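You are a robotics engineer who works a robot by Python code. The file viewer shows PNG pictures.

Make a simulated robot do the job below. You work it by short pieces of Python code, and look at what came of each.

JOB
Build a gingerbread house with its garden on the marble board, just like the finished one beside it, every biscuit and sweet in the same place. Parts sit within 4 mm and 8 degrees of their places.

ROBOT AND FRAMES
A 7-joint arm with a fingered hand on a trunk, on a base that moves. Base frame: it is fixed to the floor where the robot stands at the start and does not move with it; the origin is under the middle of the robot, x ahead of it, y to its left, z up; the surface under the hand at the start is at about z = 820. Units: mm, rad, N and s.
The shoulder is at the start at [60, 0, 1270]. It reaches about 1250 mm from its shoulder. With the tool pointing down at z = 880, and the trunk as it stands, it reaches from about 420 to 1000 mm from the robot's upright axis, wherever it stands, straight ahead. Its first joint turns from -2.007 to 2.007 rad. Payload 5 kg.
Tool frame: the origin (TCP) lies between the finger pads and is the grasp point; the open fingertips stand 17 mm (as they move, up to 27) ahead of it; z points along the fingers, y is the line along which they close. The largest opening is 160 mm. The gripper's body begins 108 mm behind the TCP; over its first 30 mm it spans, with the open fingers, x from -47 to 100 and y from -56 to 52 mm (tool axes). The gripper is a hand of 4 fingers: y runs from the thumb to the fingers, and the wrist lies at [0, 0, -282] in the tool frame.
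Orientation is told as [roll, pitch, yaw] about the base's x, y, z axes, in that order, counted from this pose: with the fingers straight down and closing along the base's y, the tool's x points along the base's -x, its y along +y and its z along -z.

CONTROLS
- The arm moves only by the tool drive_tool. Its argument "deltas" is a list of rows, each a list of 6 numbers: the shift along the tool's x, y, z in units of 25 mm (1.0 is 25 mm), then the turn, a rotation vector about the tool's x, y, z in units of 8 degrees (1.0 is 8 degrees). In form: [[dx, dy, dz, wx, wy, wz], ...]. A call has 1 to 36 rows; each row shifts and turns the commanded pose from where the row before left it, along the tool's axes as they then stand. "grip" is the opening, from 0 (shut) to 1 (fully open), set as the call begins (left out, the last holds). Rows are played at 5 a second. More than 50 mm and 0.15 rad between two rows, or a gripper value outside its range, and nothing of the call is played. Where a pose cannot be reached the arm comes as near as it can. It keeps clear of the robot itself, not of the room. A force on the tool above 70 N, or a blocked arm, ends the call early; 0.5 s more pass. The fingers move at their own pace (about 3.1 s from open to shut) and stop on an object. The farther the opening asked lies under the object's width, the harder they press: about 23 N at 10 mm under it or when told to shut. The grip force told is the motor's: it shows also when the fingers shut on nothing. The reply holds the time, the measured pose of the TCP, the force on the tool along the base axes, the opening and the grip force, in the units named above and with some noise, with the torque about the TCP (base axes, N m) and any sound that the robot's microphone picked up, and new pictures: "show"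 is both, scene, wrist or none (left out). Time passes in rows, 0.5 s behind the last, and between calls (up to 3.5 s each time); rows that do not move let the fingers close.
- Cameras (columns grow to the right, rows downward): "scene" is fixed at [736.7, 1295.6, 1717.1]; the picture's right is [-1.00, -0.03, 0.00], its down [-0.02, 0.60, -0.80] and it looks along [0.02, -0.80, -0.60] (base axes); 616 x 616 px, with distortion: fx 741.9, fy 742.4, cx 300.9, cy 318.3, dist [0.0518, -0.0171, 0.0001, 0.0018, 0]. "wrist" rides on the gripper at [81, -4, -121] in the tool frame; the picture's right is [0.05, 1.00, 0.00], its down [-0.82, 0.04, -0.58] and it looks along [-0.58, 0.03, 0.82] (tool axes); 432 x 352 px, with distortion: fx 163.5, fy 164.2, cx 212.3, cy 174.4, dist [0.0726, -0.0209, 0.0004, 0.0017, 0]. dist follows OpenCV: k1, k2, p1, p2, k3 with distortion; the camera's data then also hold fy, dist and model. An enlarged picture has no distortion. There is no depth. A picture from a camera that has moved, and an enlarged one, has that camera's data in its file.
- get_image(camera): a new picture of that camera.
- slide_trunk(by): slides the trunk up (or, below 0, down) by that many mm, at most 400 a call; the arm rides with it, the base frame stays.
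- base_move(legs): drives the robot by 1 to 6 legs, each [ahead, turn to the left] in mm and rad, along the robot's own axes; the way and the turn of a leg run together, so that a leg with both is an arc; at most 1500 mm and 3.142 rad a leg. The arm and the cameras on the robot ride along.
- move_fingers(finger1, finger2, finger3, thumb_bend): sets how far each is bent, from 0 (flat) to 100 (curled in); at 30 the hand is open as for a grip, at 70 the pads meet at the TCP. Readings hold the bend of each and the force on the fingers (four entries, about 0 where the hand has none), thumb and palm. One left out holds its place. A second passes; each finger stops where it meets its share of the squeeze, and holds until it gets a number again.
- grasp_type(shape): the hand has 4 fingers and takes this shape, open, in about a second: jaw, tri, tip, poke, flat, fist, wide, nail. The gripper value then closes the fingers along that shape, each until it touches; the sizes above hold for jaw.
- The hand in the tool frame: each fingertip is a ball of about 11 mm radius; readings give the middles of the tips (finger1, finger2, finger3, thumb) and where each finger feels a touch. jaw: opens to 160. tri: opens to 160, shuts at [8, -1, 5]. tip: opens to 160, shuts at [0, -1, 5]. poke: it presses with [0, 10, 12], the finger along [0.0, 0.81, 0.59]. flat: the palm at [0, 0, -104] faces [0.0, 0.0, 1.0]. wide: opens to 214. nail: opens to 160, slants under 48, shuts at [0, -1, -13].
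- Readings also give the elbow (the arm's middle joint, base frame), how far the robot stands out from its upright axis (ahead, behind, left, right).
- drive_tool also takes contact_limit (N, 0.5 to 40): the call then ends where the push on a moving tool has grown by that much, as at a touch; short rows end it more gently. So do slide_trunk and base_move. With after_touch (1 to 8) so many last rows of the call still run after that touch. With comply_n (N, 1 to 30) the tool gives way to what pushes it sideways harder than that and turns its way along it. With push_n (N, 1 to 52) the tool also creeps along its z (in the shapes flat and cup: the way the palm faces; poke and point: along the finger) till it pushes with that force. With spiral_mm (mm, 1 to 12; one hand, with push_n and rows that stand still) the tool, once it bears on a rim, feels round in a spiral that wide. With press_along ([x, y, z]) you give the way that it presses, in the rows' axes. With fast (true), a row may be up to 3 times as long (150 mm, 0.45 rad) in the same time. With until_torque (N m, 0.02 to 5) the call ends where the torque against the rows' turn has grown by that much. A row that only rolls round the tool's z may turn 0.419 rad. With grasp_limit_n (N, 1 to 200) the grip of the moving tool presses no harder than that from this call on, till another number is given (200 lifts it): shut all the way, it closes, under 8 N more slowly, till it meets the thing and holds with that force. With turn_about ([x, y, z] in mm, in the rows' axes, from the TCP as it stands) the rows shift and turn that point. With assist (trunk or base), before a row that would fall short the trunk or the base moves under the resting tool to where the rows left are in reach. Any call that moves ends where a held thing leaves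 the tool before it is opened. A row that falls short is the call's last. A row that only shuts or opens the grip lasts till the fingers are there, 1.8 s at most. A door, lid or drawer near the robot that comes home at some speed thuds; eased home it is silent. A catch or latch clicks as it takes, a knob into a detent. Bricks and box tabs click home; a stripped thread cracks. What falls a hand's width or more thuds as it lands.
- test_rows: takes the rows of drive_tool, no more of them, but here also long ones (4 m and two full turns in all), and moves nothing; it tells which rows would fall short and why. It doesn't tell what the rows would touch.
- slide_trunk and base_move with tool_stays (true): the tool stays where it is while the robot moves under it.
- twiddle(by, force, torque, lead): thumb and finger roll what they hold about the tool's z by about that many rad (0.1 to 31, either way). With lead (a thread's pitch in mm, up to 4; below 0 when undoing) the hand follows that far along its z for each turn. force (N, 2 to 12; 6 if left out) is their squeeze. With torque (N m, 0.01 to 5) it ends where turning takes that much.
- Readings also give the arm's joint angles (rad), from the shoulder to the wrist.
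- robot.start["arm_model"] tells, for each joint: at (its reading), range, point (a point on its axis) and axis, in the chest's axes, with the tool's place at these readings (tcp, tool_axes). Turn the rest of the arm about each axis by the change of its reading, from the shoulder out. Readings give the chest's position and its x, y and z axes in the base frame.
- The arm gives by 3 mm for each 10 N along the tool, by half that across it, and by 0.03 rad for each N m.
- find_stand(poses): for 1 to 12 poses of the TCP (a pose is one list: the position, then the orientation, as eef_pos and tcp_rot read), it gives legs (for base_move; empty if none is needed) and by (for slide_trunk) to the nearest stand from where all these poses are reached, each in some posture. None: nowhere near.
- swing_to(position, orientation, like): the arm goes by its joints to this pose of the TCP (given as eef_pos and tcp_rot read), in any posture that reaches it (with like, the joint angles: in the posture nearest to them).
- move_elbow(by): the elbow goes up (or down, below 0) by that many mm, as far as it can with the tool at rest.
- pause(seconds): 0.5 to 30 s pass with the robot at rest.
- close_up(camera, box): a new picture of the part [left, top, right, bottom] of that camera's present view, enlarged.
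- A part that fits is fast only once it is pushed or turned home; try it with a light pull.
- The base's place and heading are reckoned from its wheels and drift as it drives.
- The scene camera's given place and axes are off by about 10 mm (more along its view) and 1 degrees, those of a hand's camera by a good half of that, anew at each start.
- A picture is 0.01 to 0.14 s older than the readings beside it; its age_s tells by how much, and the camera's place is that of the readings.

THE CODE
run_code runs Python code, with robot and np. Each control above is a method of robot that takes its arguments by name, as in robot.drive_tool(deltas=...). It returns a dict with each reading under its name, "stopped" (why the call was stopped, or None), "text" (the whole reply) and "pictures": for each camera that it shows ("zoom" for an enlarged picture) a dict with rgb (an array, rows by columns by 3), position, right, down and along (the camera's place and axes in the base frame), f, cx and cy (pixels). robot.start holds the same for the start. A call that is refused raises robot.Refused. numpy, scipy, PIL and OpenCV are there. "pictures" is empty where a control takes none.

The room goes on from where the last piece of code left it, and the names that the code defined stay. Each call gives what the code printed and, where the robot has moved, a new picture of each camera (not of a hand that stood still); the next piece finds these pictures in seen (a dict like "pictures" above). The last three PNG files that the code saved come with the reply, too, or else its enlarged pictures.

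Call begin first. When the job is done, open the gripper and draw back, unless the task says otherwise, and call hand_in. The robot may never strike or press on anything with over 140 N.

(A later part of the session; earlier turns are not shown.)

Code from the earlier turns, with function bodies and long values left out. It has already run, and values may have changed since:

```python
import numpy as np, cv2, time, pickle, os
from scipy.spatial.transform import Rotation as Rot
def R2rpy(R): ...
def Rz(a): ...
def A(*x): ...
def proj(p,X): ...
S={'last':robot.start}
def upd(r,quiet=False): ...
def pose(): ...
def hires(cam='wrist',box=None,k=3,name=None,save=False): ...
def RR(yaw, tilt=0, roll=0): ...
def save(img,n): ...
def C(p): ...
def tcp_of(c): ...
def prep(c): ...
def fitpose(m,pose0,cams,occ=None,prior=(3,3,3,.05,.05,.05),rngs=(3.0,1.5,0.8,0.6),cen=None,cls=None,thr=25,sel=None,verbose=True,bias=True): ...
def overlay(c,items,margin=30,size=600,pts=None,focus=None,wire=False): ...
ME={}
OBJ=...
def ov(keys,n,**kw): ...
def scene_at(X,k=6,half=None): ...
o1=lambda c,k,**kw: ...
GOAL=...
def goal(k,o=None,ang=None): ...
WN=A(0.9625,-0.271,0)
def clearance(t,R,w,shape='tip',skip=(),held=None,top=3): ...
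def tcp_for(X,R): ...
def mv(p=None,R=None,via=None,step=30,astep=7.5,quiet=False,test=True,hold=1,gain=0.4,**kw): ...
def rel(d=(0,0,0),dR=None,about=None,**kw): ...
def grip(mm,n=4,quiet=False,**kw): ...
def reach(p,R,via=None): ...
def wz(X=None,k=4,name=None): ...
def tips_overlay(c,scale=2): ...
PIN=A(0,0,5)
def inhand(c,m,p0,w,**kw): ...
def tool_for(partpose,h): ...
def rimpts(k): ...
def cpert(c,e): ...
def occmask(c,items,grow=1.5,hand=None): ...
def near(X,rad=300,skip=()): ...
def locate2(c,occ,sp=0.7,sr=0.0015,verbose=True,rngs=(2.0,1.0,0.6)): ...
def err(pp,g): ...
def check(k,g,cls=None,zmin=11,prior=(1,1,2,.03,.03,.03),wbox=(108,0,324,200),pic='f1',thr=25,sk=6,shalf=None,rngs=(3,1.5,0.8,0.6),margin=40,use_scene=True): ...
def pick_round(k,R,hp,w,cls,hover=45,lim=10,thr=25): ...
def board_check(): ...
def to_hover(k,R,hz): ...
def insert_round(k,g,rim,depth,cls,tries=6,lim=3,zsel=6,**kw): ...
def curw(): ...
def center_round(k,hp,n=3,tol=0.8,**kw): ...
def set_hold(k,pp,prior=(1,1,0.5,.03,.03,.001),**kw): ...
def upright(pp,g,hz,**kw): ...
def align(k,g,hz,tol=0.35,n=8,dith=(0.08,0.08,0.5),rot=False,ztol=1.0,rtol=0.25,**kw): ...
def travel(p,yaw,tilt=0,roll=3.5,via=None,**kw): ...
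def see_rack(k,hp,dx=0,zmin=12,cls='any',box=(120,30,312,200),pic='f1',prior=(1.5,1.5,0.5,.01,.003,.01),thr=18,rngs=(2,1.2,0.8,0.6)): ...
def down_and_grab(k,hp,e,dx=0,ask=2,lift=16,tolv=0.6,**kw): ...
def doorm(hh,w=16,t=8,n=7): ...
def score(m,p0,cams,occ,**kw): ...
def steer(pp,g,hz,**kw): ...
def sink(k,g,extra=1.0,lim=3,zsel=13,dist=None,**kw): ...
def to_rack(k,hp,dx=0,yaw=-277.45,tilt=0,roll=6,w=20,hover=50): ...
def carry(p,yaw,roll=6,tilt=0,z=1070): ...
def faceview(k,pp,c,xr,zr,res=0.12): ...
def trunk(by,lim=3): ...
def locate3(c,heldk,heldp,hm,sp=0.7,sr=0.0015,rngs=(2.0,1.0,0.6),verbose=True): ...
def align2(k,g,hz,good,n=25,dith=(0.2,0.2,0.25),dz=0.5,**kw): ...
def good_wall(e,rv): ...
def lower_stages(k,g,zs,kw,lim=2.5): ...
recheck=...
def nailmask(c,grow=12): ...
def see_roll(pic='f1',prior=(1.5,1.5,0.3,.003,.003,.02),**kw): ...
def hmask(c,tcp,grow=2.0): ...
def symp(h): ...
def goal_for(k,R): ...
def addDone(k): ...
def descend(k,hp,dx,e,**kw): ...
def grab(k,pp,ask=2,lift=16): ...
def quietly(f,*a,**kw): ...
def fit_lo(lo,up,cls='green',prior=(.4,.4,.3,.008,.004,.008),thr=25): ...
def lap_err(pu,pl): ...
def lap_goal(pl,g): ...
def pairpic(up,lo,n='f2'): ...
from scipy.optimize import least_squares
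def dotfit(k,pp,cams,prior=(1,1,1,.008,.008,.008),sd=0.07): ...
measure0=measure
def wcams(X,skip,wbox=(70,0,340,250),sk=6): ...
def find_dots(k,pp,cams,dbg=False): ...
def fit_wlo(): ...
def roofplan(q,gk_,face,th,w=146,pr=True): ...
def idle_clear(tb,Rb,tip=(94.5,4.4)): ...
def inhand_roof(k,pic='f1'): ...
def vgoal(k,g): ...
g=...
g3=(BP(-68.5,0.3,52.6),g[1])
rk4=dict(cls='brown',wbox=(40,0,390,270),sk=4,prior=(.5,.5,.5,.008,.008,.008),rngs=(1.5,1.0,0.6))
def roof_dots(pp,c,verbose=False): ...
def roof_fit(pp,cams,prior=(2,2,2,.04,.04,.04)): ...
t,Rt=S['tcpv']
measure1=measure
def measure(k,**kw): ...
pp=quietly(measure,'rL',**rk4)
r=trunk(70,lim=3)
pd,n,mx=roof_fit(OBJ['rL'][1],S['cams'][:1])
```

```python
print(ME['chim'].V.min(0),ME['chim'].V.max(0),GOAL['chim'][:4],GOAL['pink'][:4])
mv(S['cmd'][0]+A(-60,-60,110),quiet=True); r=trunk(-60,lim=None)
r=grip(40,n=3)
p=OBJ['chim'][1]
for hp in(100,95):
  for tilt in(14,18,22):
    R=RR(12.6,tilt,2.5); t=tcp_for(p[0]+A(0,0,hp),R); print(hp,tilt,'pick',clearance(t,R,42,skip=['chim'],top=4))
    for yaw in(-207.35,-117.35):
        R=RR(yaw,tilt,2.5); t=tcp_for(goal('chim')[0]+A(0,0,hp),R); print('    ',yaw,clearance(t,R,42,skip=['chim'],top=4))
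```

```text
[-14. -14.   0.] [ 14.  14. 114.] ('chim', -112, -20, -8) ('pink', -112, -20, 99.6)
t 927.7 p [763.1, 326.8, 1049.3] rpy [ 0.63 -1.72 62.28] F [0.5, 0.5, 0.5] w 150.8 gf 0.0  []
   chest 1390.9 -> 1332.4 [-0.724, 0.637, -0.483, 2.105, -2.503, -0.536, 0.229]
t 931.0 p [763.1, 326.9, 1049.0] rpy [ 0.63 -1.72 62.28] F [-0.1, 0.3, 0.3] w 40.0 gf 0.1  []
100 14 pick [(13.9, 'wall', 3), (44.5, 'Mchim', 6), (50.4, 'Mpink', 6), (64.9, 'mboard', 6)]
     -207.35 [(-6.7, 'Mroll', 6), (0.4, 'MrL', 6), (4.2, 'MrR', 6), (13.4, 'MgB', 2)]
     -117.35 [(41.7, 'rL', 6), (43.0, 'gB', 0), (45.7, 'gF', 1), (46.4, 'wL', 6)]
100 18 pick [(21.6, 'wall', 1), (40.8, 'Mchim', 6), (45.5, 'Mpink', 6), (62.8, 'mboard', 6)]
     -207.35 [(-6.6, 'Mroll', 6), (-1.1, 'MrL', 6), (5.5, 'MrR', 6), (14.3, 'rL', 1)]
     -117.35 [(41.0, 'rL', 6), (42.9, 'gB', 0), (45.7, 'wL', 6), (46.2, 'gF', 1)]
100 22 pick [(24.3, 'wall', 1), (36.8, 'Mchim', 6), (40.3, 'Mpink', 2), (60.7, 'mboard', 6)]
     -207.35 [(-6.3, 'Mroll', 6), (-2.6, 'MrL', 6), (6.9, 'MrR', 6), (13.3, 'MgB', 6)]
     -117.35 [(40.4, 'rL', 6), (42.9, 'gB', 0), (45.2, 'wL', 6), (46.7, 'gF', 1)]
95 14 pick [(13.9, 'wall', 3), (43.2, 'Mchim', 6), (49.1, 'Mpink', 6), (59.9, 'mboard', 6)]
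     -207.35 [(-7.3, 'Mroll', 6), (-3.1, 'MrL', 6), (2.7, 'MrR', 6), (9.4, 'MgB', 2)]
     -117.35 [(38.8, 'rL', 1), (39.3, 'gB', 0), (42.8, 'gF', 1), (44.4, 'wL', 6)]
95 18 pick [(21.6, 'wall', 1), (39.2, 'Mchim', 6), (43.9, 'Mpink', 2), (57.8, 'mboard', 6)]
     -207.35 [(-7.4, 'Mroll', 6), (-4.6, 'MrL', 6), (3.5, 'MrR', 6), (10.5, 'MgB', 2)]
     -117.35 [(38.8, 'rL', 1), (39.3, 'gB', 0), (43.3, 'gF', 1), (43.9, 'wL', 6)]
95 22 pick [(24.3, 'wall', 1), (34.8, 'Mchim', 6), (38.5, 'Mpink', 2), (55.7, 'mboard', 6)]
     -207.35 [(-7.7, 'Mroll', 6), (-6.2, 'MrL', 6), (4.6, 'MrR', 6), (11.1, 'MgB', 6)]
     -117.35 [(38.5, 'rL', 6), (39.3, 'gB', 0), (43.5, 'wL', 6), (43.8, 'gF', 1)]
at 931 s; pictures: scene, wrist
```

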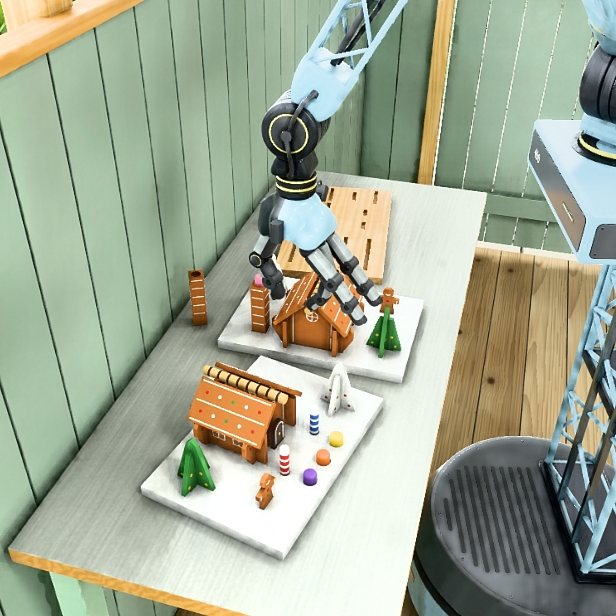

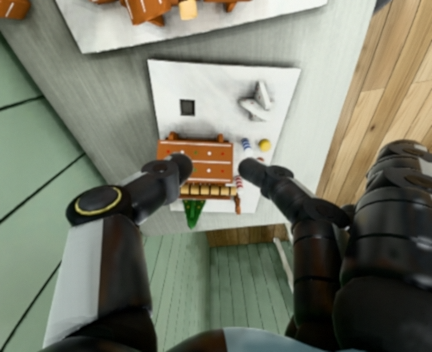

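```python
HC=98; p=OBJ['chim'][1]; Rc=RR(12.6,16,3.2); t=tcp_for(p[0]+A(0,0,HC),Rc); W3=A(WN[0],WN[1],0)
print(clearance(t,Rc,42,skip=['chim'],top=3),clearance(t+A(0,0,50),Rc,42,top=3))
travel(t-80*W3+A(0,0,150),12.6,16,3.2,grip=42/160)
mv(t+A(0,0,60),Rc,via=[(t+A(0,0,150),Rc)],hold=2,step=15)
def see_obj(k,hp,box=(120,0,312,260),prior=(1.5,1.5,0.7,.002,.002,.03),cls='brown',pic='f1',thr=18,scene=True,rngs=(3,2,1.2,0.8,0.6),zmin=1):
    m=ME[OBJ[k][0]]; c=prep(C(hires('wrist',list(box),k=4))); t,Rt=tcp_of(c); p0=OBJ[k][1]
    pp=fitpose(m,p0,[c],occ=[hmask(c,(t,Rt))],prior=prior,cls=cls,thr=thr,rngs=rngs,sel=lambda P:P[:,2]>zmin)
    e=t+Rt@PIN-(pp[0]+pp[1]@A(0,0,hp)); S['tcpv']=(t,Rt)
    print(k,'seen',pp[0].round(2),Rot.from_matrix(pp[1]).as_rotvec(degrees=True).round(2),'pinch off',e.round(2),'in part axes',(e@pp[1]).round(2),'tool',np.degrees(R2rpy(Rt)).round(2))
    if pic: save(overlay(c,[(m,pp)],margin=60,pts=S['fitdata'][0][1],size=700),pic)
    return pp,e
pp,e=see_obj('chim',HC)
save(scene_at(t,k=4)['rgb'],'f2'); print(S['last']['joint angles'],S['last']['elbow'])
```

```text
[(17.0, 'wall', 3), (42.1, 'Mchim', 6), (47.4, 'Mpink', 6)] [(17.0, 'wall', 3), (25.0, 'chim', 1), (57.4, 'Mchim', 6)]
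t 933.7 p [885.5, 115.9, 1072.9] rpy [  3.32 -16.16  12.72] F [0.6, 0.3, 0.9] w 41.4 gf 0.0  []
   joints [-0.297, 0.649, -0.497, 2.033, -2.066, -0.494, 0.297] elbow [560.1, 221.4, 1705.2]
t 936.7 p [959.8, 92.9, 984.0] rpy [  3.32 -16.16  12.72] F [0.3, -0.1, -0.6] w 41.4 gf 0.2  []
  fit {'n': [180], 'mad': [0.03], 'bias': [-0.3], 'sd': [0.45, 0.18, 0.59, 0.05, 0.1, 0.27]}
chim seen [963.76  95.28 819.99] [ 0.09 -0.08 12.24] pinch off [-1.92 -0.69 60.56] in part axes [-1.93 -0.18 60.57] tool [  3.26 -16.21  12.58]
[-0.187, 0.88, -0.414, 1.81, -2.002, -0.496, 0.258] [643.6, 202.6, 1621.2]
at 937 s; pictures: scene, wrist, f1.png, f2.png
```

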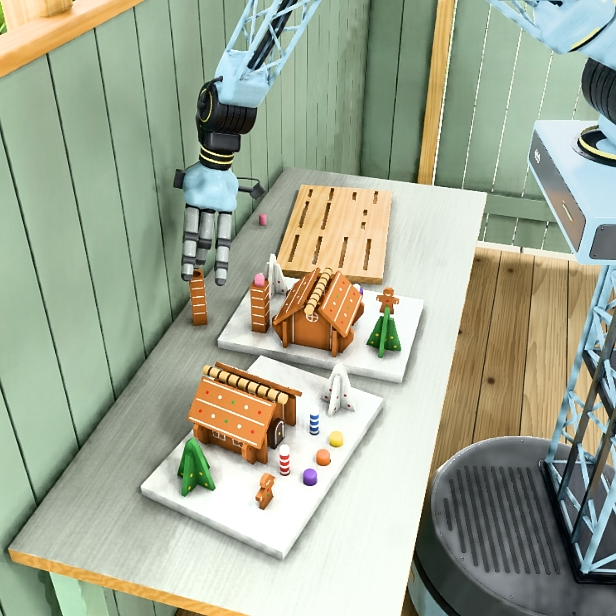

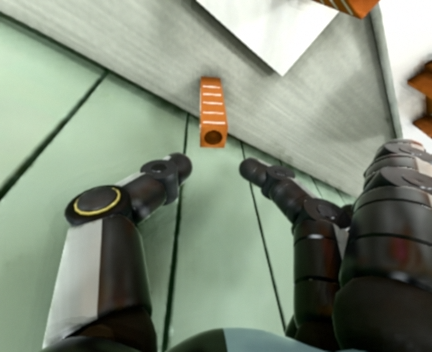

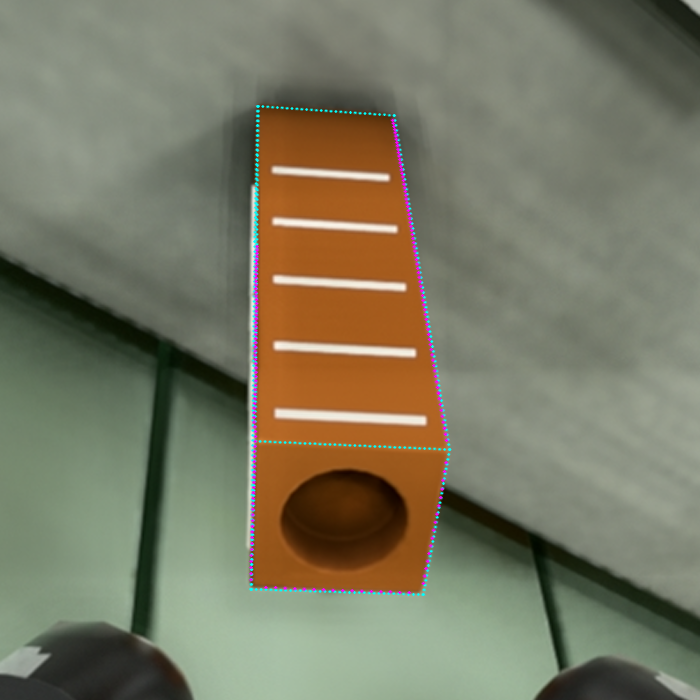

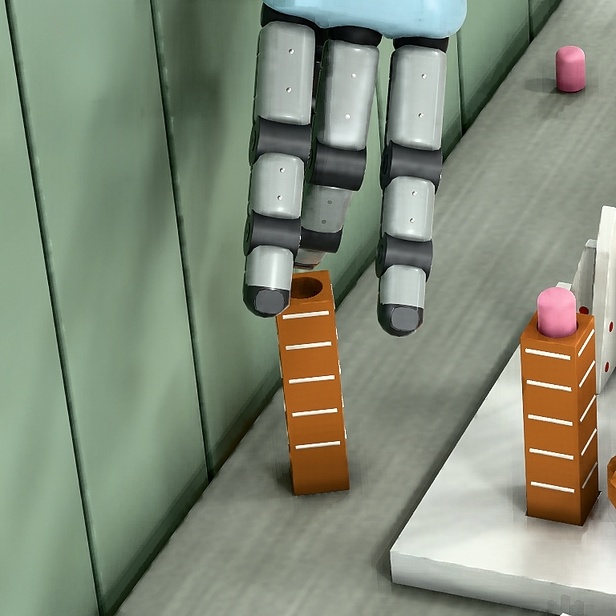

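```python
r=rel([-e[0],-e[1],-(e[2]-34)],step=8,contact_limit=3); assert not r['stopped']
pp,e=see_obj('chim',HC,pic=None)
r=rel([-e[0]*.8,-e[1]*.8,-(e[2]-12)],step=4,contact_limit=2); assert not r['stopped']
pp,e=see_obj('chim',HC,pic=None)
r=rel([-e[0]*.7,-e[1]*.7,-e[2]],step=3,contact_limit=2); assert not r['stopped']
for i in range(5):
    pp,e=see_obj('chim',HC); eu=e@pp[1]
    if (abs(eu[0])<0.9 and abs(eu[1])<0.6 and abs(eu[2])<1.5) or i==4: break
    rel(-e*0.7,quiet=True)
print(S['last']['fingertips'])
```

```text
t 938.1 p [963.1, 92.2, 956.0] rpy [  3.32 -16.16  12.83] F [0.5, 0.4, -0.4] w 41.4 gf 0.0  []
  fit {'n': [180], 'mad': [0.02], 'bias': [-0.32], 'sd': [0.5, 0.2, 0.54, 0.05, 0.1, 0.28]}
chim seen [963.6   95.89 819.84] [ 0.06 -0.07 12.13] pinch off [ 0.4  -0.15 33.82] in part axes [ 0.4  -0.2  33.82] tool [  3.23 -16.11  12.7 ]
t 939.7 p [961.9, 94.1, 933.7] rpy [  3.32 -16.16  12.83] F [-0.4, -0.3, 0.2] w 41.4 gf 0.0  []
  fit {'n': [180], 'mad': [0.03], 'bias': [-0.2], 'sd': [0.55, 0.22, 0.49, 0.05, 0.1, 0.28]}
chim seen [963.76  94.72 820.04] [ 1.000e-02 -8.000e-02  1.198e+01] pinch off [-0.88 -0.49 12.  ] in part axes [-0.94 -0.3  12.  ] tool [  3.23 -16.21  12.71]
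t 941.2 p [962.8, 92.9, 921.9] rpy [  3.32 -16.16  12.72] F [0.2, -0.2, 0.4] w 41.4 gf 0.1  []
  fit {'n': [174], 'mad': [0.03], 'bias': [-0.25], 'sd': [0.59, 0.25, 0.46, 0.05, 0.1, 0.33]}
chim seen [964.18  93.89 819.89] [ 0.05 -0.07 12.14] pinch off [ 0.35 -0.67 -0.57] in part axes [ 0.2  -0.73 -0.57] tool [  3.22 -16.2   12.73]
  fit {'n': [173], 'mad': [0.03], 'bias': [-0.24], 'sd': [0.59, 0.24, 0.46, 0.05, 0.1, 0.34]}
chim seen [964.09  94.04 819.94] [ 0.08 -0.06 11.91] pinch off [ 0.47 -0.53  0.65] in part axes [ 0.35 -0.62  0.65] tool [  3.25 -16.18  12.57]
  fit {'n': [178], 'mad': [0.03], 'bias': [-0.15], 'sd': [0.58, 0.23, 0.46, 0.05, 0.1, 0.3]}
chim seen [963.98  94.6  820.13] [-0.03 -0.07 11.94] pinch off [-0.89  0.09  0.52] in part axes [-0.86  0.27  0.52] tool [  3.13 -16.06  12.71]
[[29.7, 122.9, -12.9], [0.2, 30.9, 6.6], [-30.5, 124.3, -14.8], [0.5, -32.8, 4.9]]
at 943 s; pictures: scene, wrist, f1.png
```

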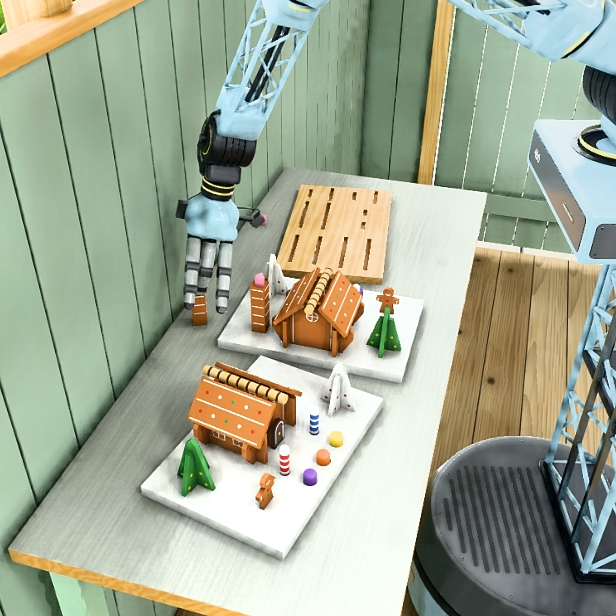

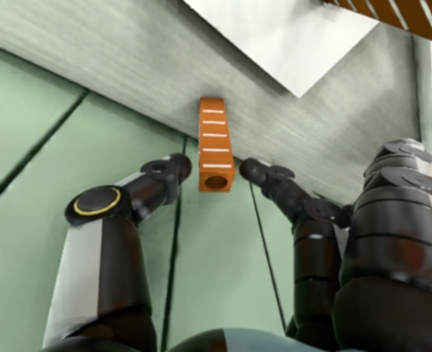

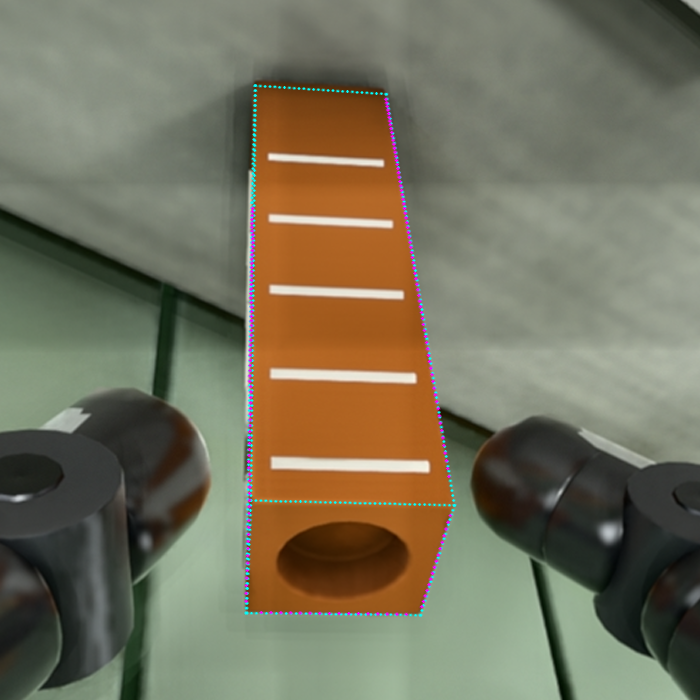

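```python
t,Rt=S['tcpv']
r=grip(19,n=8); print(r['finger forces'],r.get('touch'),r['bend'],r.get('mean force'),r['fingertips'])
assert r['finger forces'][1]>10
S['hold']=('chim',(Rt.T@(pp[0]-t),Rt.T@pp[1])); print('hold',S['hold'][1][0].round(2))
r=rel([0,0,20],step=4,contact_limit=5); print(r['finger forces'],r.get('touch'))
p0=S['cmd'][0]; mv(p0+A(0,0,160)-40*W3,via=[(p0+A(0,0,140)-5*W3,S['cmd'][1])],step=15,quiet=True)
h=S['hold'][1]; R=RR(-117.35,16,3.2); g=goal('chim')
g=max([(g[0],g[1]@Rz(a)) for a in(0,90,180,270)],key=lambda q:np.trace(q[1].T@R@h[1]))
Rb=g[1]@h[1].T; tb=g[0]-Rb@h[0]; eb=np.degrees(R2rpy(Rb)); print(eb,tb,clearance(tb,Rb,42,skip=['chim'],top=3))
travel([tb[0],tb[1],1105],eb[2],-eb[1],eb[0],via=[[820,190,1105]],step=18,astep=5)
r=mv(tb+A(0,0,80),Rb,hold=2,step=15); print(r['finger forces'],r['joint angles'])
ck=dict(cls='brown',wbox=(70,0,360,250),sk=5,prior=(1.5,1.5,1.5,.02,.02,.02),rngs=(3,2,1.2,0.8,0.6))
pp=measure('chim',**ck); print(err(pp,g))
```

```text
t 945.0 p [962.4, 94.7, 922.4] rpy [  3.32 -16.16  12.72] F [-0.7, -0.8, 0.5] w 24.7 gf 13.1  []
[0.0, 11.6, 0.0, 0.0, 11.5, 0.0] [None, [0.5, 12.3, 4.4], None, [0.2, -14.6, 4.1]] [23.0, 65.0, 27.0, 63.0] [-0.2, -0.02, 0.0] [[29.6, 99.8, 3.5], [0.4, 21.3, 6.2], [-29.8, 94.7, 4.6], [-0.6, -25.6, 4.3]]
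hold [26.34 -5.53 99.78]
t 946.4 p [962.3, 93.1, 942.5] rpy [  3.32 -16.16  12.72] F [-0.9, 0.3, -0.1] w 24.7 gf 12.8  []
[0.0, 11.4, 0.1, 0.0, 11.6, 0.1] [None, [-0.3, 13.1, 4.5], None, [0.6, -15.3, 4.0]]
[   3.16820528  -16.00195691 -116.59487654] [809.64822568 314.15313165 934.91780907] [(40.1, 'rL', 6), (41.2, 'gB', 0), (44.5, 'wL', 6)]
t 955.9 p [810.4, 314.0, 1104.3] rpy [   3.27  -16.21 -116.48] F [-0.2, -1.4, -0.7] w 24.1 gf 11.6  []
   joints [-1.283, 1.536, -1.62, 1.864, -1.89, -1.513, 3.004] elbow [422.2, 613.2, 1355.2]
t 957.9 p [810.6, 315.0, 1017.1] rpy [   3.27  -16.16 -116.88] F [0.2, 0.2, -0.1] w 24.1 gf 11.9  []
[0.0, 10.7, 0.0, 0.1, 10.6, 0.1] [-1.283, 1.745, -1.621, 1.861, -1.691, -1.58, 3.011]
  loc3 n 109 0 mad [0.05] e [-0.28 -0.01  0.01] [ 0.7 -0.   0.7] b [-0.03  0.  ]
  fit {'n': [157, 81], 'mad': [0.07, 0.04], 'bias': [-0.21, -0.22], 'sd': [0.04, 0.14, 0.11, 0.15, 0.05, 0.23]}
  in hand [27.44 -6.4  98.5 ] change [ 1.1  -0.88 -1.27] [ 0.3   0.7  -0.97]
(array([ 2.89551181,  1.37217753, 82.61386633]), array([ 0.54021651, -0.48216188,  0.52552914]))
at 958 s; pictures: scene, wrist, f1.png
```

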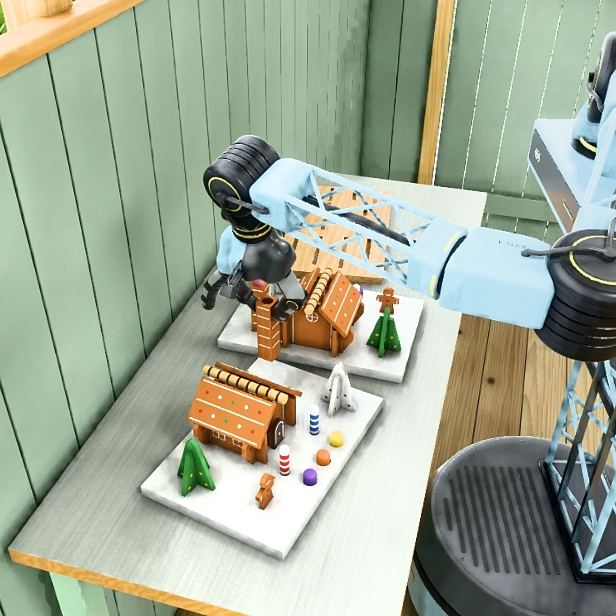

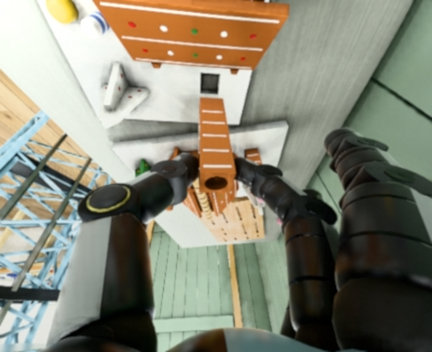

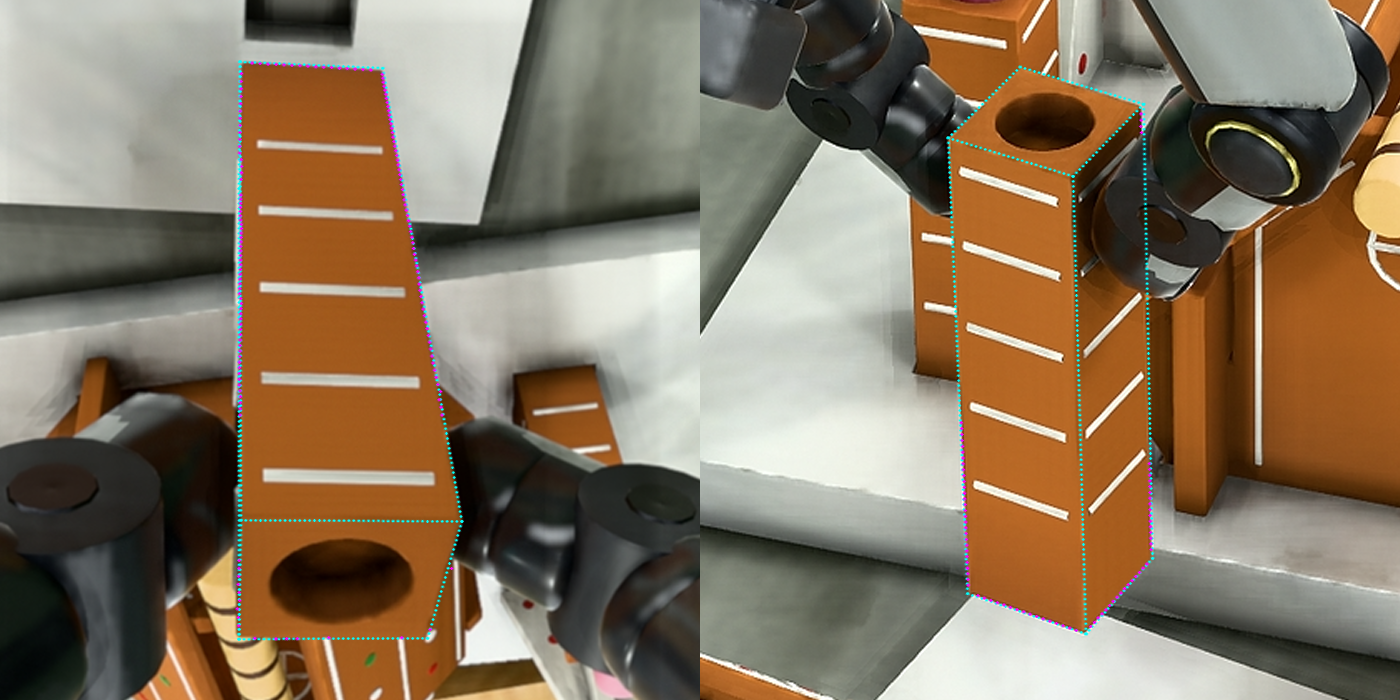

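```python
print(S['last']['text'].split('joint angles')[1][:260]); print([j['range'] for j in robot.start['arm_model']['joints']] if 'joints' in robot.start['arm_model'] else robot.start['arm_model'].keys())
ck2=dict(cls='brown',wbox=(70,0,360,250),sk=5,prior=(.6,.6,.6,.006,.006,.008),rngs=(1.5,1.0,0.6))
steer(pp,g,82,step=5)
pp=quietly(measure,'chim',**ck2); print(err(pp,g),S['fitinfo'])
r=trunk(14-err(pp,g)[0][2],lim=3)
pp=measure('chim',**ck2); print(err(pp,g),r['elbow'],r['finger forces'])
```

```text
: [-1.283, 1.745, -1.621, 1.861, -1.691, -1.58, 3.011]
elbow: [424.3, 608.3, 1249.0]
joints allow a turn about the tool's z of: [0.0, -6.283]
trunk travel left (down, up): [-691.0, 299.0]
robot x, y, heading: [180.2, 150.2, -0.013]
stands out: [745.0, 310.0, 5
dict_keys(['at', 'range', 'point', 'axis', 'slides', 'tcp', 'tool_axes'])
t 958.3 p [810.5, 314.7, 1017.1] rpy [   3.27  -16.16 -116.88] F [0.0, -0.2, 0.2] w 24.1 gf 11.2  []
(array([ 2.52592673,  1.33692793, 82.45907731]), array([ 0.43894897, -0.10329573,  0.5295276 ])) {'n': [157, 81], 'mad': [0.07, 0.05], 'bias': [-0.25, -0.22], 'sd': [0.04, 0.15, 0.12, 0.17, 0.06, 0.21]}
t 963.0 p [810.0, 315.1, 948.0] rpy [   3.27  -16.16 -116.88] F [-1.0, 0.4, -1.1] w 23.7 gf 11.4  []
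   chest 1333.0 -> 1268.7 [-1.281, 1.756, -1.621, 1.859, -1.681, -1.583, 3.014]
  loc3 n 26 0 mad [0.03] e [-0.53  0.09 -0.04] [-0.1  0.4 -0.1] b [0.01 0.  ]
  fit {'n': [143, 91], 'mad': [0.09, 0.05], 'bias': [-0.22, -0.23], 'sd': [0.02, 0.09, 0.2, 0.17, 0.05, 0.26]}
  in hand [27.08 -7.02 98.26] change [-0.37 -0.63 -0.41] [ 0.28 -0.2  -0.76]
(array([ 2.79721883,  1.79722022, 14.56141183]), array([0.92144694, 0.1519155 , 1.18610489])) [425.4, 603.4, 1179.3] [0.0, 10.0, 0.1, 0.0, 10.0, 0.0]
at 963 s; pictures: scene, wrist, f1.png
```

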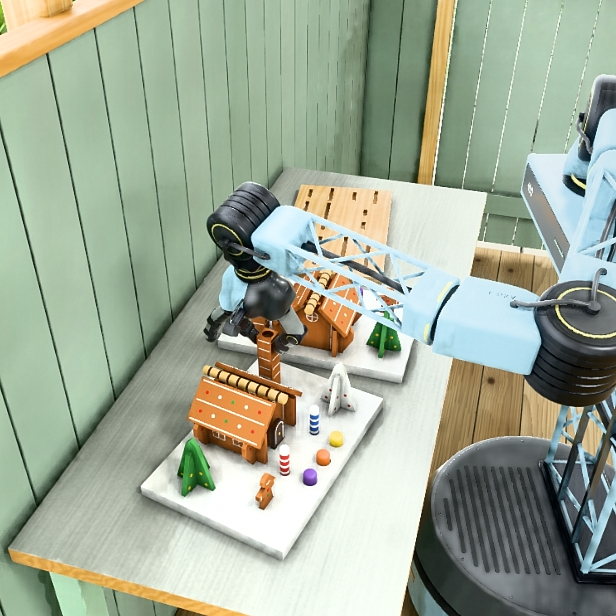

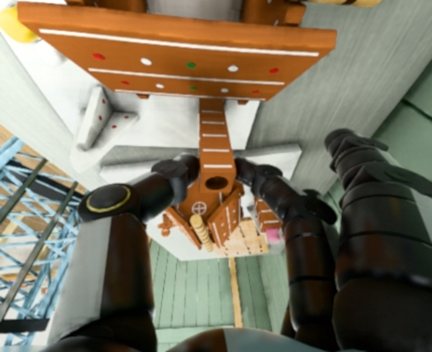

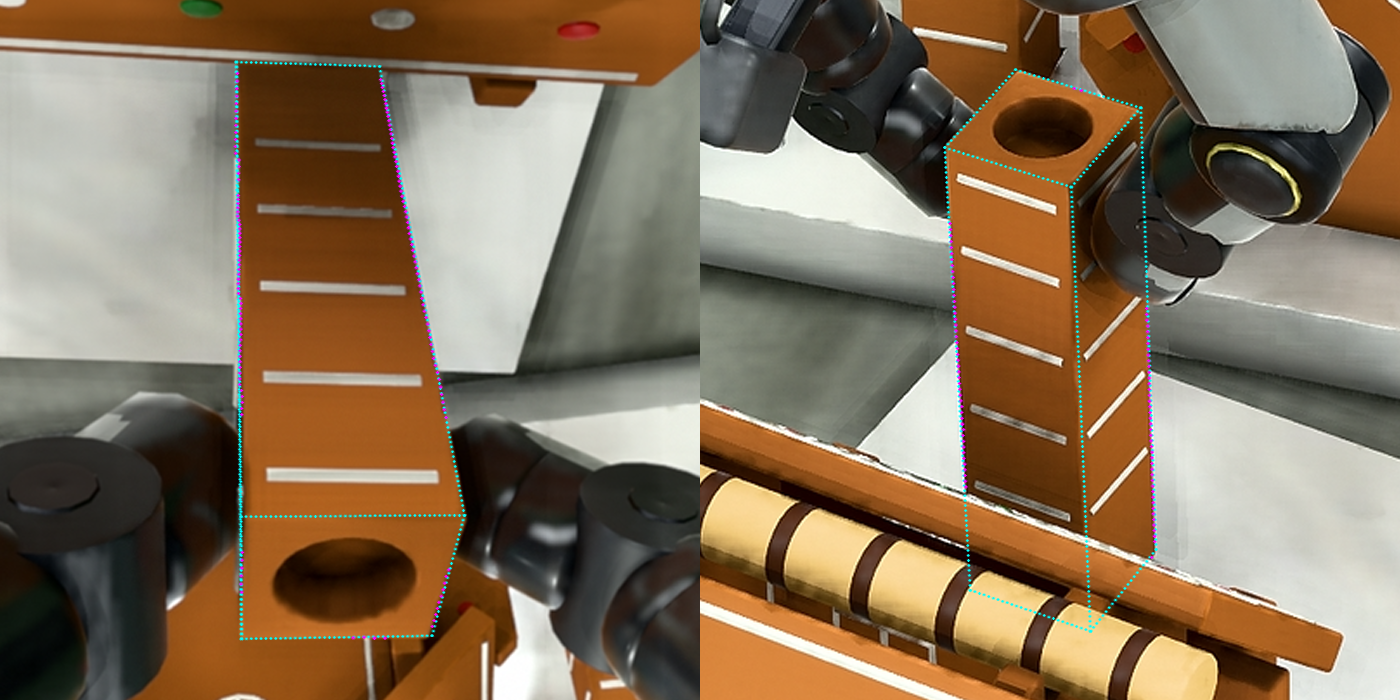

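```python
print(robot.start['arm_model']['range'])
S['cmd']=pose()
r=trunk(110,lim=None)
r=grip(15,n=5); print(r['finger forces'],r['fingertips'])
p0=S['cmd'][0]; mv([p0[0],p0[1],1120],quiet=True,step=12)
r=travel([730,150,1140],-60,16,3.2,step=15,astep=4)
r=travel([730,150,1140],0,16,3.2,step=15,astep=4); print(r['finger forces'])
```

```text
[[-1.95477, 1.95477], [-0.31416, 2.70526], [-2.56563, 2.56563], [0.03491, 2.56563], [-2.86234, 2.86234], [-2.00713, 2.00713], [-3.00197, 3.00197]]
t 964.9 p [812.7, 315.3, 1056.8] rpy [   3.27  -16.16 -116.88] F [-0.7, -0.3, -0.1] w 23.7 gf 11.5  []
   chest 1268.7 -> 1379.2 [-1.281, 1.761, -1.621, 1.859, -1.676, -1.585, 3.014]
t 966.1 p [810.6, 315.0, 1057.8] rpy [   3.27  -16.16 -116.88] F [0.3, 0.5, 0.3] w 23.7 gf 20.7  []
[0.1, 18.6, 0.0, 0.0, 18.6, 0.0] [[29.1, 93.5, 4.0], [0.4, 21.3, 6.2], [-29.8, 94.7, 4.6], [-0.4, -24.3, 3.4]]
t 971.4 p [730.4, 148.1, 1140.0] rpy [  3.21 -15.81 -60.39] F [0.3, 0.1, 0.1] w 23.7 gf 21.0  []
   joints [-1.237, 1.642, -1.677, 2.361, -1.517, -1.426, 1.482] elbow [446.3, 605.1, 1350.9]
t 974.9 p [731.1, 149.4, 1140.7] rpy [  2.98 -15.99   0.17] F [-0.3, 0.1, -0.5] w 23.4 gf 19.6  []
   joints [-1.103, 1.604, -1.634, 2.429, -1.314, -1.623, 0.237] elbow [507.2, 572.1, 1378.0]
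[0.0, 17.9, 0.0, 0.0, 18.0, 0.0]
at 975 s; pictures: scene, wrist
```

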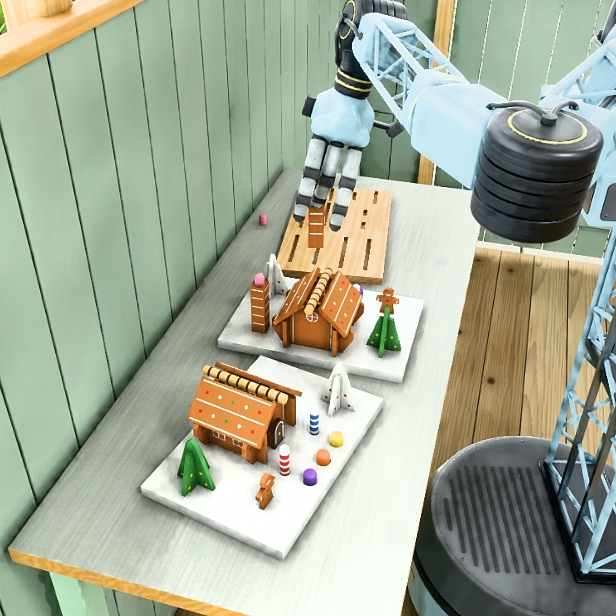

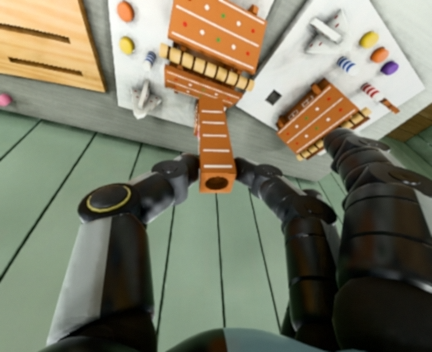

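```python
r=upd(robot.move_elbow(by=300)); print(r['joint angles'],r['elbow'],r['finger forces'])
r=upd(robot.move_elbow(by=200)); print(r['joint angles'],r['elbow'],r['finger forces'])
```

```text
t 977.8 p [730.1, 149.2, 1140.0] rpy [  3.09 -15.99   0.06] F [0.9, 0.3, -0.2] w 23.4 gf 20.0  []
[-1.018, 0.934, -1.269, 2.429, -1.478, -0.911, 0.108] [490.8, 471.7, 1681.8] [0.0, 18.0, 0.0, 0.1, 18.0, 0.0]
t 980.6 p [729.7, 149.3, 1139.5] rpy [  3.04 -15.93   0.11] F [0.2, -1.0, -1.5] w 23.4 gf 19.4  []
[-0.401, 0.443, -0.473, 2.431, -1.676, -0.255, 0.119] [476.1, 226.9, 1825.8] [0.0, 18.1, 0.0, 0.0, 18.0, 0.0]
at 981 s; pictures: scene, wrist
```

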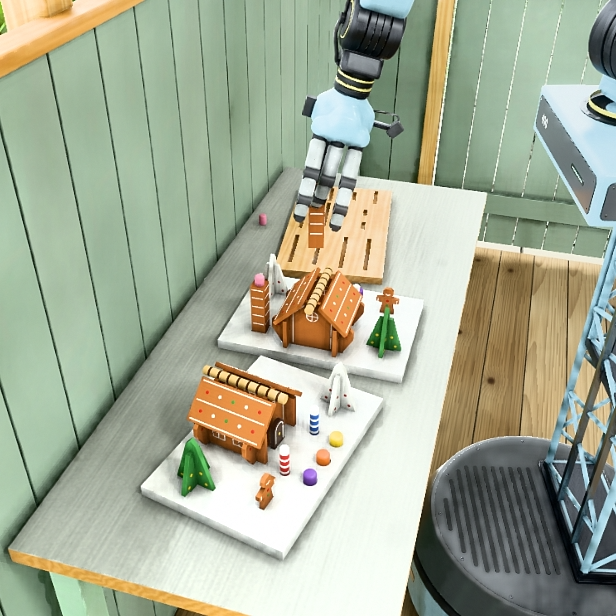

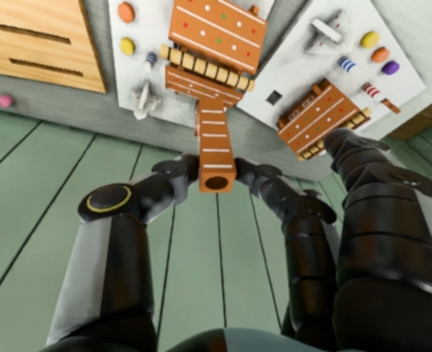

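```python
am=robot.start['arm_model']
def fk(q):
    P=np.array(am['tcp'],float); Rm=np.array(am['tool_axes'],float)
    for i in range(6,-1,-1):
        Ri=Rot.from_rotvec(np.array(am['axis'][i],float)*(q[i]-am['at'][i])).as_matrix(); c=np.array(am['point'][i],float); P=c+Ri@(P-c); Rm=Rm@Ri.T
    Cc=np.array(S['last']['chest axes']); return np.array(S['last']['chest position'])+P@Cc,Rm@Cc
q0=np.array(S['last']['joint angles']); print(fk(q0)[0].round(1),fk(q0)[1].round(2),pose()[1].T.round(2))
tgt=A(760,150,1150); Rt_=RR(0,5,3.2); like=A(0,0.4,0,2.3,0,0.25,-1.55)
s=least_squares(lambda q: np.r_[(fk(q)[0]-tgt),300*Rot.from_matrix(fk(q)[1].T@Rt_.T).as_rotvec(),2*(q-like)],like); q1=s.x; print(q1.round(2))
for u in np.linspace(0,1,6): P,Rm=fk(q0+u*(q1-q0)); print(P.round(0),np.degrees(R2rpy(Rm.T)).round(1))
```

```text
[ 730.2  149.7 1139.8] [[-0.96 -0.   -0.27]
 [-0.02  1.    0.05]
 [ 0.27  0.05 -0.96]] [[-0.96 -0.   -0.27]
 [-0.02  1.    0.05]
 [ 0.27  0.05 -0.96]]
[ 0.1   0.45  0.09  2.23  0.05  0.37 -1.65]
[ 730.  150. 1140.] [  3.  -15.9   0.1]
[ 769.  127. 1146.] [ -2.  -20.5   0.6]
[ 785.  106. 1148.] [ -6.4 -20.3   0.4]
[ 782.   97. 1147.] [ -7.8 -16.3  -0.4]
[ 770.  111. 1145.] [ -4.7 -10.4  -1. ]
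[ 760.  150. 1150.] [ 3.2 -5.  -0. ]
at 981 s; pictures: none, as the robot has not moved
```

```python
r=upd(robot.swing_to(position=tgt.tolist(),orientation=[float(v) for v in R2rpy(Rt_)],like=[float(v) for v in q1])); print(r['joint angles'],r['elbow'],r['finger forces'])
S['cmd']=(tgt,Rt_); S['yaw']=0
assert r['joint angles'][5]>0
r=travel([790,230,1130],-60,10,3.2,step=15,astep=4)
h=S['hold'][1]; Rb=g[1]@h[1].T; tb=g[0]-Rb@h[0]; eb=np.degrees(R2rpy(Rb)); print(eb)
travel([tb[0],tb[1],1110],eb[2],-eb[1],eb[0],step=15,astep=4)
r=mv(tb+A(0,0,80),Rb,hold=2,step=15); print(r['finger forces'],r['joint angles'])
pp=measure('chim',**ck); print(err(pp,g))
```

```text
Traceback (most recent call last):
  File "code168", line 1, in <module>
    r=upd(robot.swing_to(position=tgt.tolist(),orientation=[float(v) for v in R2rpy(Rt_)],like=[float(v) for v in q1])); print(r['joint angles'],r['elbow'],r['finger forces'])
          ~~~~~~~~~~~~~~^^^^^^^^^^^^^^^^^^^^^^^^^^^^^^^^^^^^^^^^^^^^^^^^^^^^^^^^^^^^^^^^^^^^^^^^^^^^^^^^^^^^^^^^^^^^^^
Refused: it found no way there; nothing moved
at 981 s; pictures: scene, wrist
```

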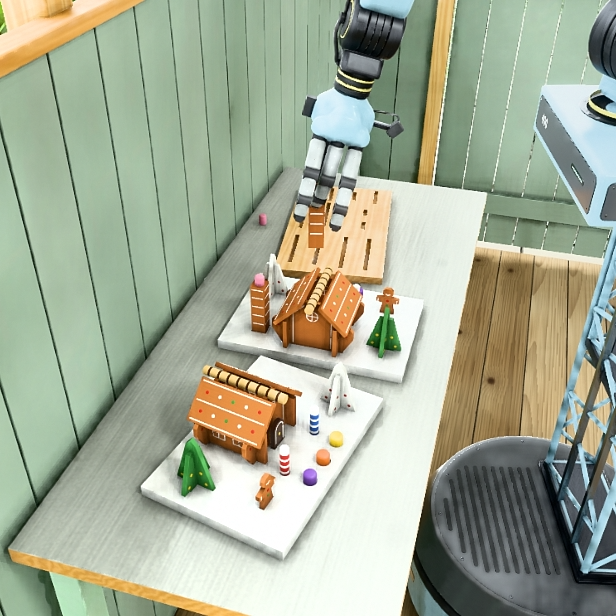

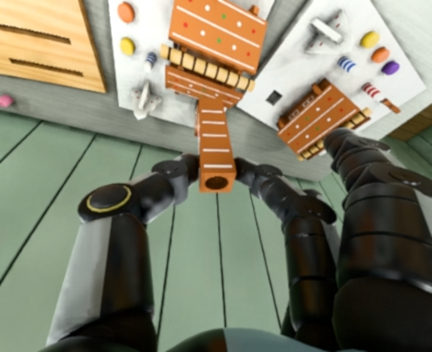

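```python
def lead(qt,n=5):
    q0=np.array(S['last']['joint angles']); p0,R0=pose(); way=[]
    for u in np.linspace(0,1,n+1)[1:]:
        P,Rm=fk(q0+u*(qt-q0)); way.append((P,Rm.T))
    print([ (w[0].round(0).tolist(),np.degrees(R2rpy(w[1])).round(0).tolist()) for w in way[-1:]])
    assert all(w[0][2]>1100 and w[0][:2]@A(WN[0],WN[1])<800 for w in way)
    S['cmd']=(p0,R0); r=mv(way[-1][0],way[-1][1],via=way[:-1],step=12,astep=2.5,quiet=True,gain=0); print(r['joint angles'],r['elbow'],r['finger forces'],r['stopped']); return np.array(r['joint angles'])
q=np.array(S['last']['joint angles'])
for i in range(4):
    if q[4]>-0.25: break
    qt=q.copy(); d=min(0.6,-q[4]); qt[4]+=d; qt[6]-=d; qt[5]=-0.25; q=lead(qt,3)
```

```text
[([769.0, 141.0, 1153.0], [1.0, -24.0, 1.0])]
[-0.476, 0.461, -0.56, 2.429, -1.134, -0.288, -0.407] [477.0, 242.3, 1825.8] [0.0, 18.1, 0.0, 0.0, 18.0, 0.0] None
[([794.0, 105.0, 1169.0], [-7.0, -30.0, 2.0])]
[-0.667, 0.506, -0.784, 2.428, -0.862, -0.307, -0.649] [466.7, 287.5, 1808.9] [0.1, 18.1, 0.0, 0.0, 18.1, 0.0] None
[([803.0, 60.0, 1185.0], [-18.0, -32.0, 5.0])]
[-0.831, 0.593, -0.99, 2.423, -0.693, -0.295, -0.766] [467.3, 342.4, 1776.9] [0.0, 18.2, 0.0, 0.0, 18.0, 0.0] None
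[([807.0, 19.0, 1205.0], [-28.0, -34.0, 7.0])]
[-0.955, 0.73, -1.161, 2.429, -0.571, -0.311, -0.819] [471.4, 405.7, 1737.2] [0.0, 18.1, 0.0, 0.0, 18.0, 0.1] None
at 988 s; pictures: scene, wrist
```

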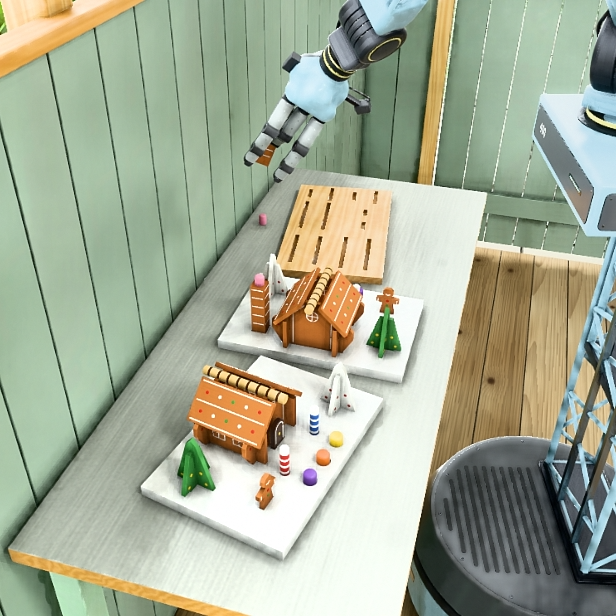

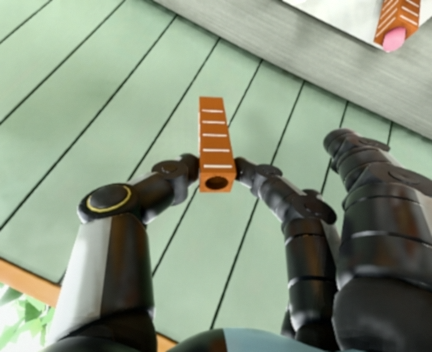

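```python
qt=q.copy(); qt[5]=0.3; q=lead(qt,6)
print(np.degrees(R2rpy(pose()[1])),pose()[0])
```

```text
[([662.0, -73.0, 1220.0], [-46.0, -14.0, -10.0])]
[-0.96, 0.733, -1.162, 2.436, -0.579, 0.293, -0.81] [472.3, 407.9, 1736.3] [0.0, 18.3, 0.1, 0.0, 18.0, 0.1] None
[-45.77932783 -13.40721241  -9.39650784] [ 662.2  -70.8 1218.6]
at 992 s; pictures: scene, wrist
```

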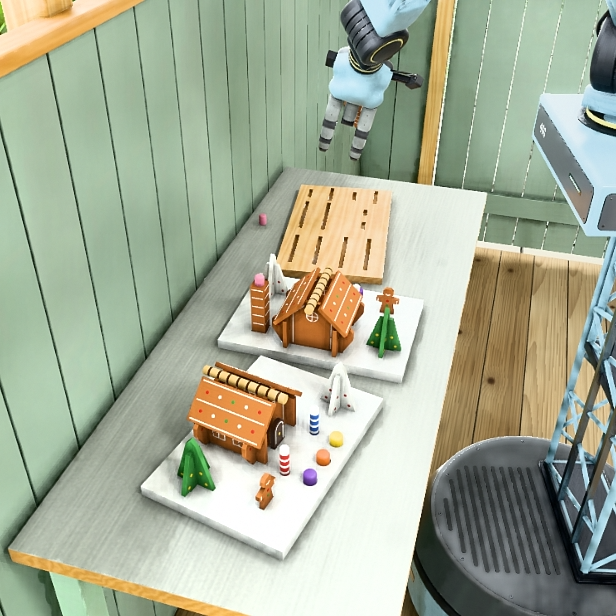

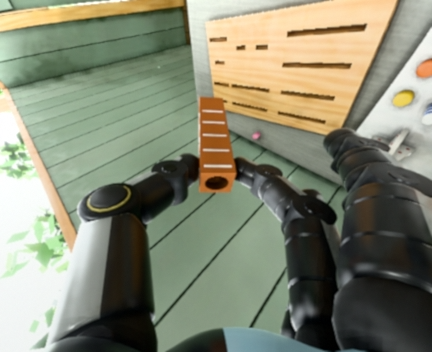

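```python
S['cmd']=pose(); S['yaw']=-9.4
r=mv(A(760,60,1170),RR(-20,3,3.2),step=12,astep=3,hold=1,gain=0); print(r['joint angles'],r['elbow'],r['finger forces']); S['yaw']=-20
r=upd(robot.move_elbow(by=80)); print(r['joint angles'],r['elbow'])
assert r['joint angles'][5]>0
r=travel([790,230,1130],-70,10,3.2,step=15,astep=4)
h=S['hold'][1]; Rb=g[1]@h[1].T; tb=g[0]-Rb@h[0]; eb=np.degrees(R2rpy(Rb)); print(eb)
travel([tb[0],tb[1],1110],eb[2],-eb[1],eb[0],step=15,astep=4)
r=mv(tb+A(0,0,80),Rb,hold=2,step=15); print(r['finger forces'],r['joint angles'])
pp=measure('chim',**ck); print(err(pp,g))
```

```text
t 996.0 p [761.8, 59.5, 1171.4] rpy [  3.15  -2.92 -20.23] F [0.7, 0.0, 0.1] w 23.8 gf 19.7  []
[0.037, 0.408, -0.173, 2.183, 0.241, 0.508, -1.634] [473.5, 132.8, 1820.3] [0.0, 18.1, 0.0, 0.1, 18.1, 0.1]
t 996.5 p [761.7, 59.5, 1171.2] rpy [  3.15  -2.92 -20.23] F [0.7, 0.1, -0.3] w 23.8 gf 19.8  []
[0.037, 0.408, -0.173, 2.183, 0.241, 0.508, -1.632] [473.5, 132.8, 1820.3]
t 1000.0 p [790.3, 228.1, 1131.1] rpy [  3.5  -10.08 -70.02] F [-0.8, 0.2, -1.5] w 23.8 gf 19.7  []
   joints [-0.726, 0.583, -0.59, 2.149, 0.358, 0.429, -0.457] elbow [483.0, 327.9, 1772.0]
[   4.15706178  -16.00844313 -118.40810399]
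t 1003.1 p [810.5, 312.3, 1109.8] rpy [   4.3   -16.04 -118.72] F [0.0, -0.3, -0.6] w 23.8 gf 19.1  []
   joints [-1.028, 0.887, -0.86, 1.874, 0.527, 0.843, 0.415] elbow [480.4, 475.0, 1669.1]
t 1005.1 p [808.9, 313.5, 1015.5] rpy [   4.24  -16.04 -118.6 ] F [-0.6, 0.3, -0.7] w 23.8 gf 20.0  []
[0.0, 18.2, 0.0, 0.1, 18.0, 0.0] [-0.96, 1.011, -0.749, 1.861, 0.611, 0.721, 0.394]
  loc3 n 109 0 mad [0.03] e [-0.13 -0.34  0.04] [-0.2  0.3 -0.3] b [0.04 0.  ]
  fit {'n': [152, 75], 'mad': [0.07, 0.06], 'bias': [-0.22, -0.23], 'sd': [0.04, 0.14, 0.12, 0.17, 0.05, 0.25]}
  in hand [27.62 -6.92 99.2 ] change [0.55 0.1  0.94] [-0.05 -0.08  0.03]
(array([ 0.75881871,  1.38125193, 80.75769603]), array([-0.12277555,  0.0101564 , -0.13372777]))
at 1005 s; pictures: scene, wrist, f1.png
```

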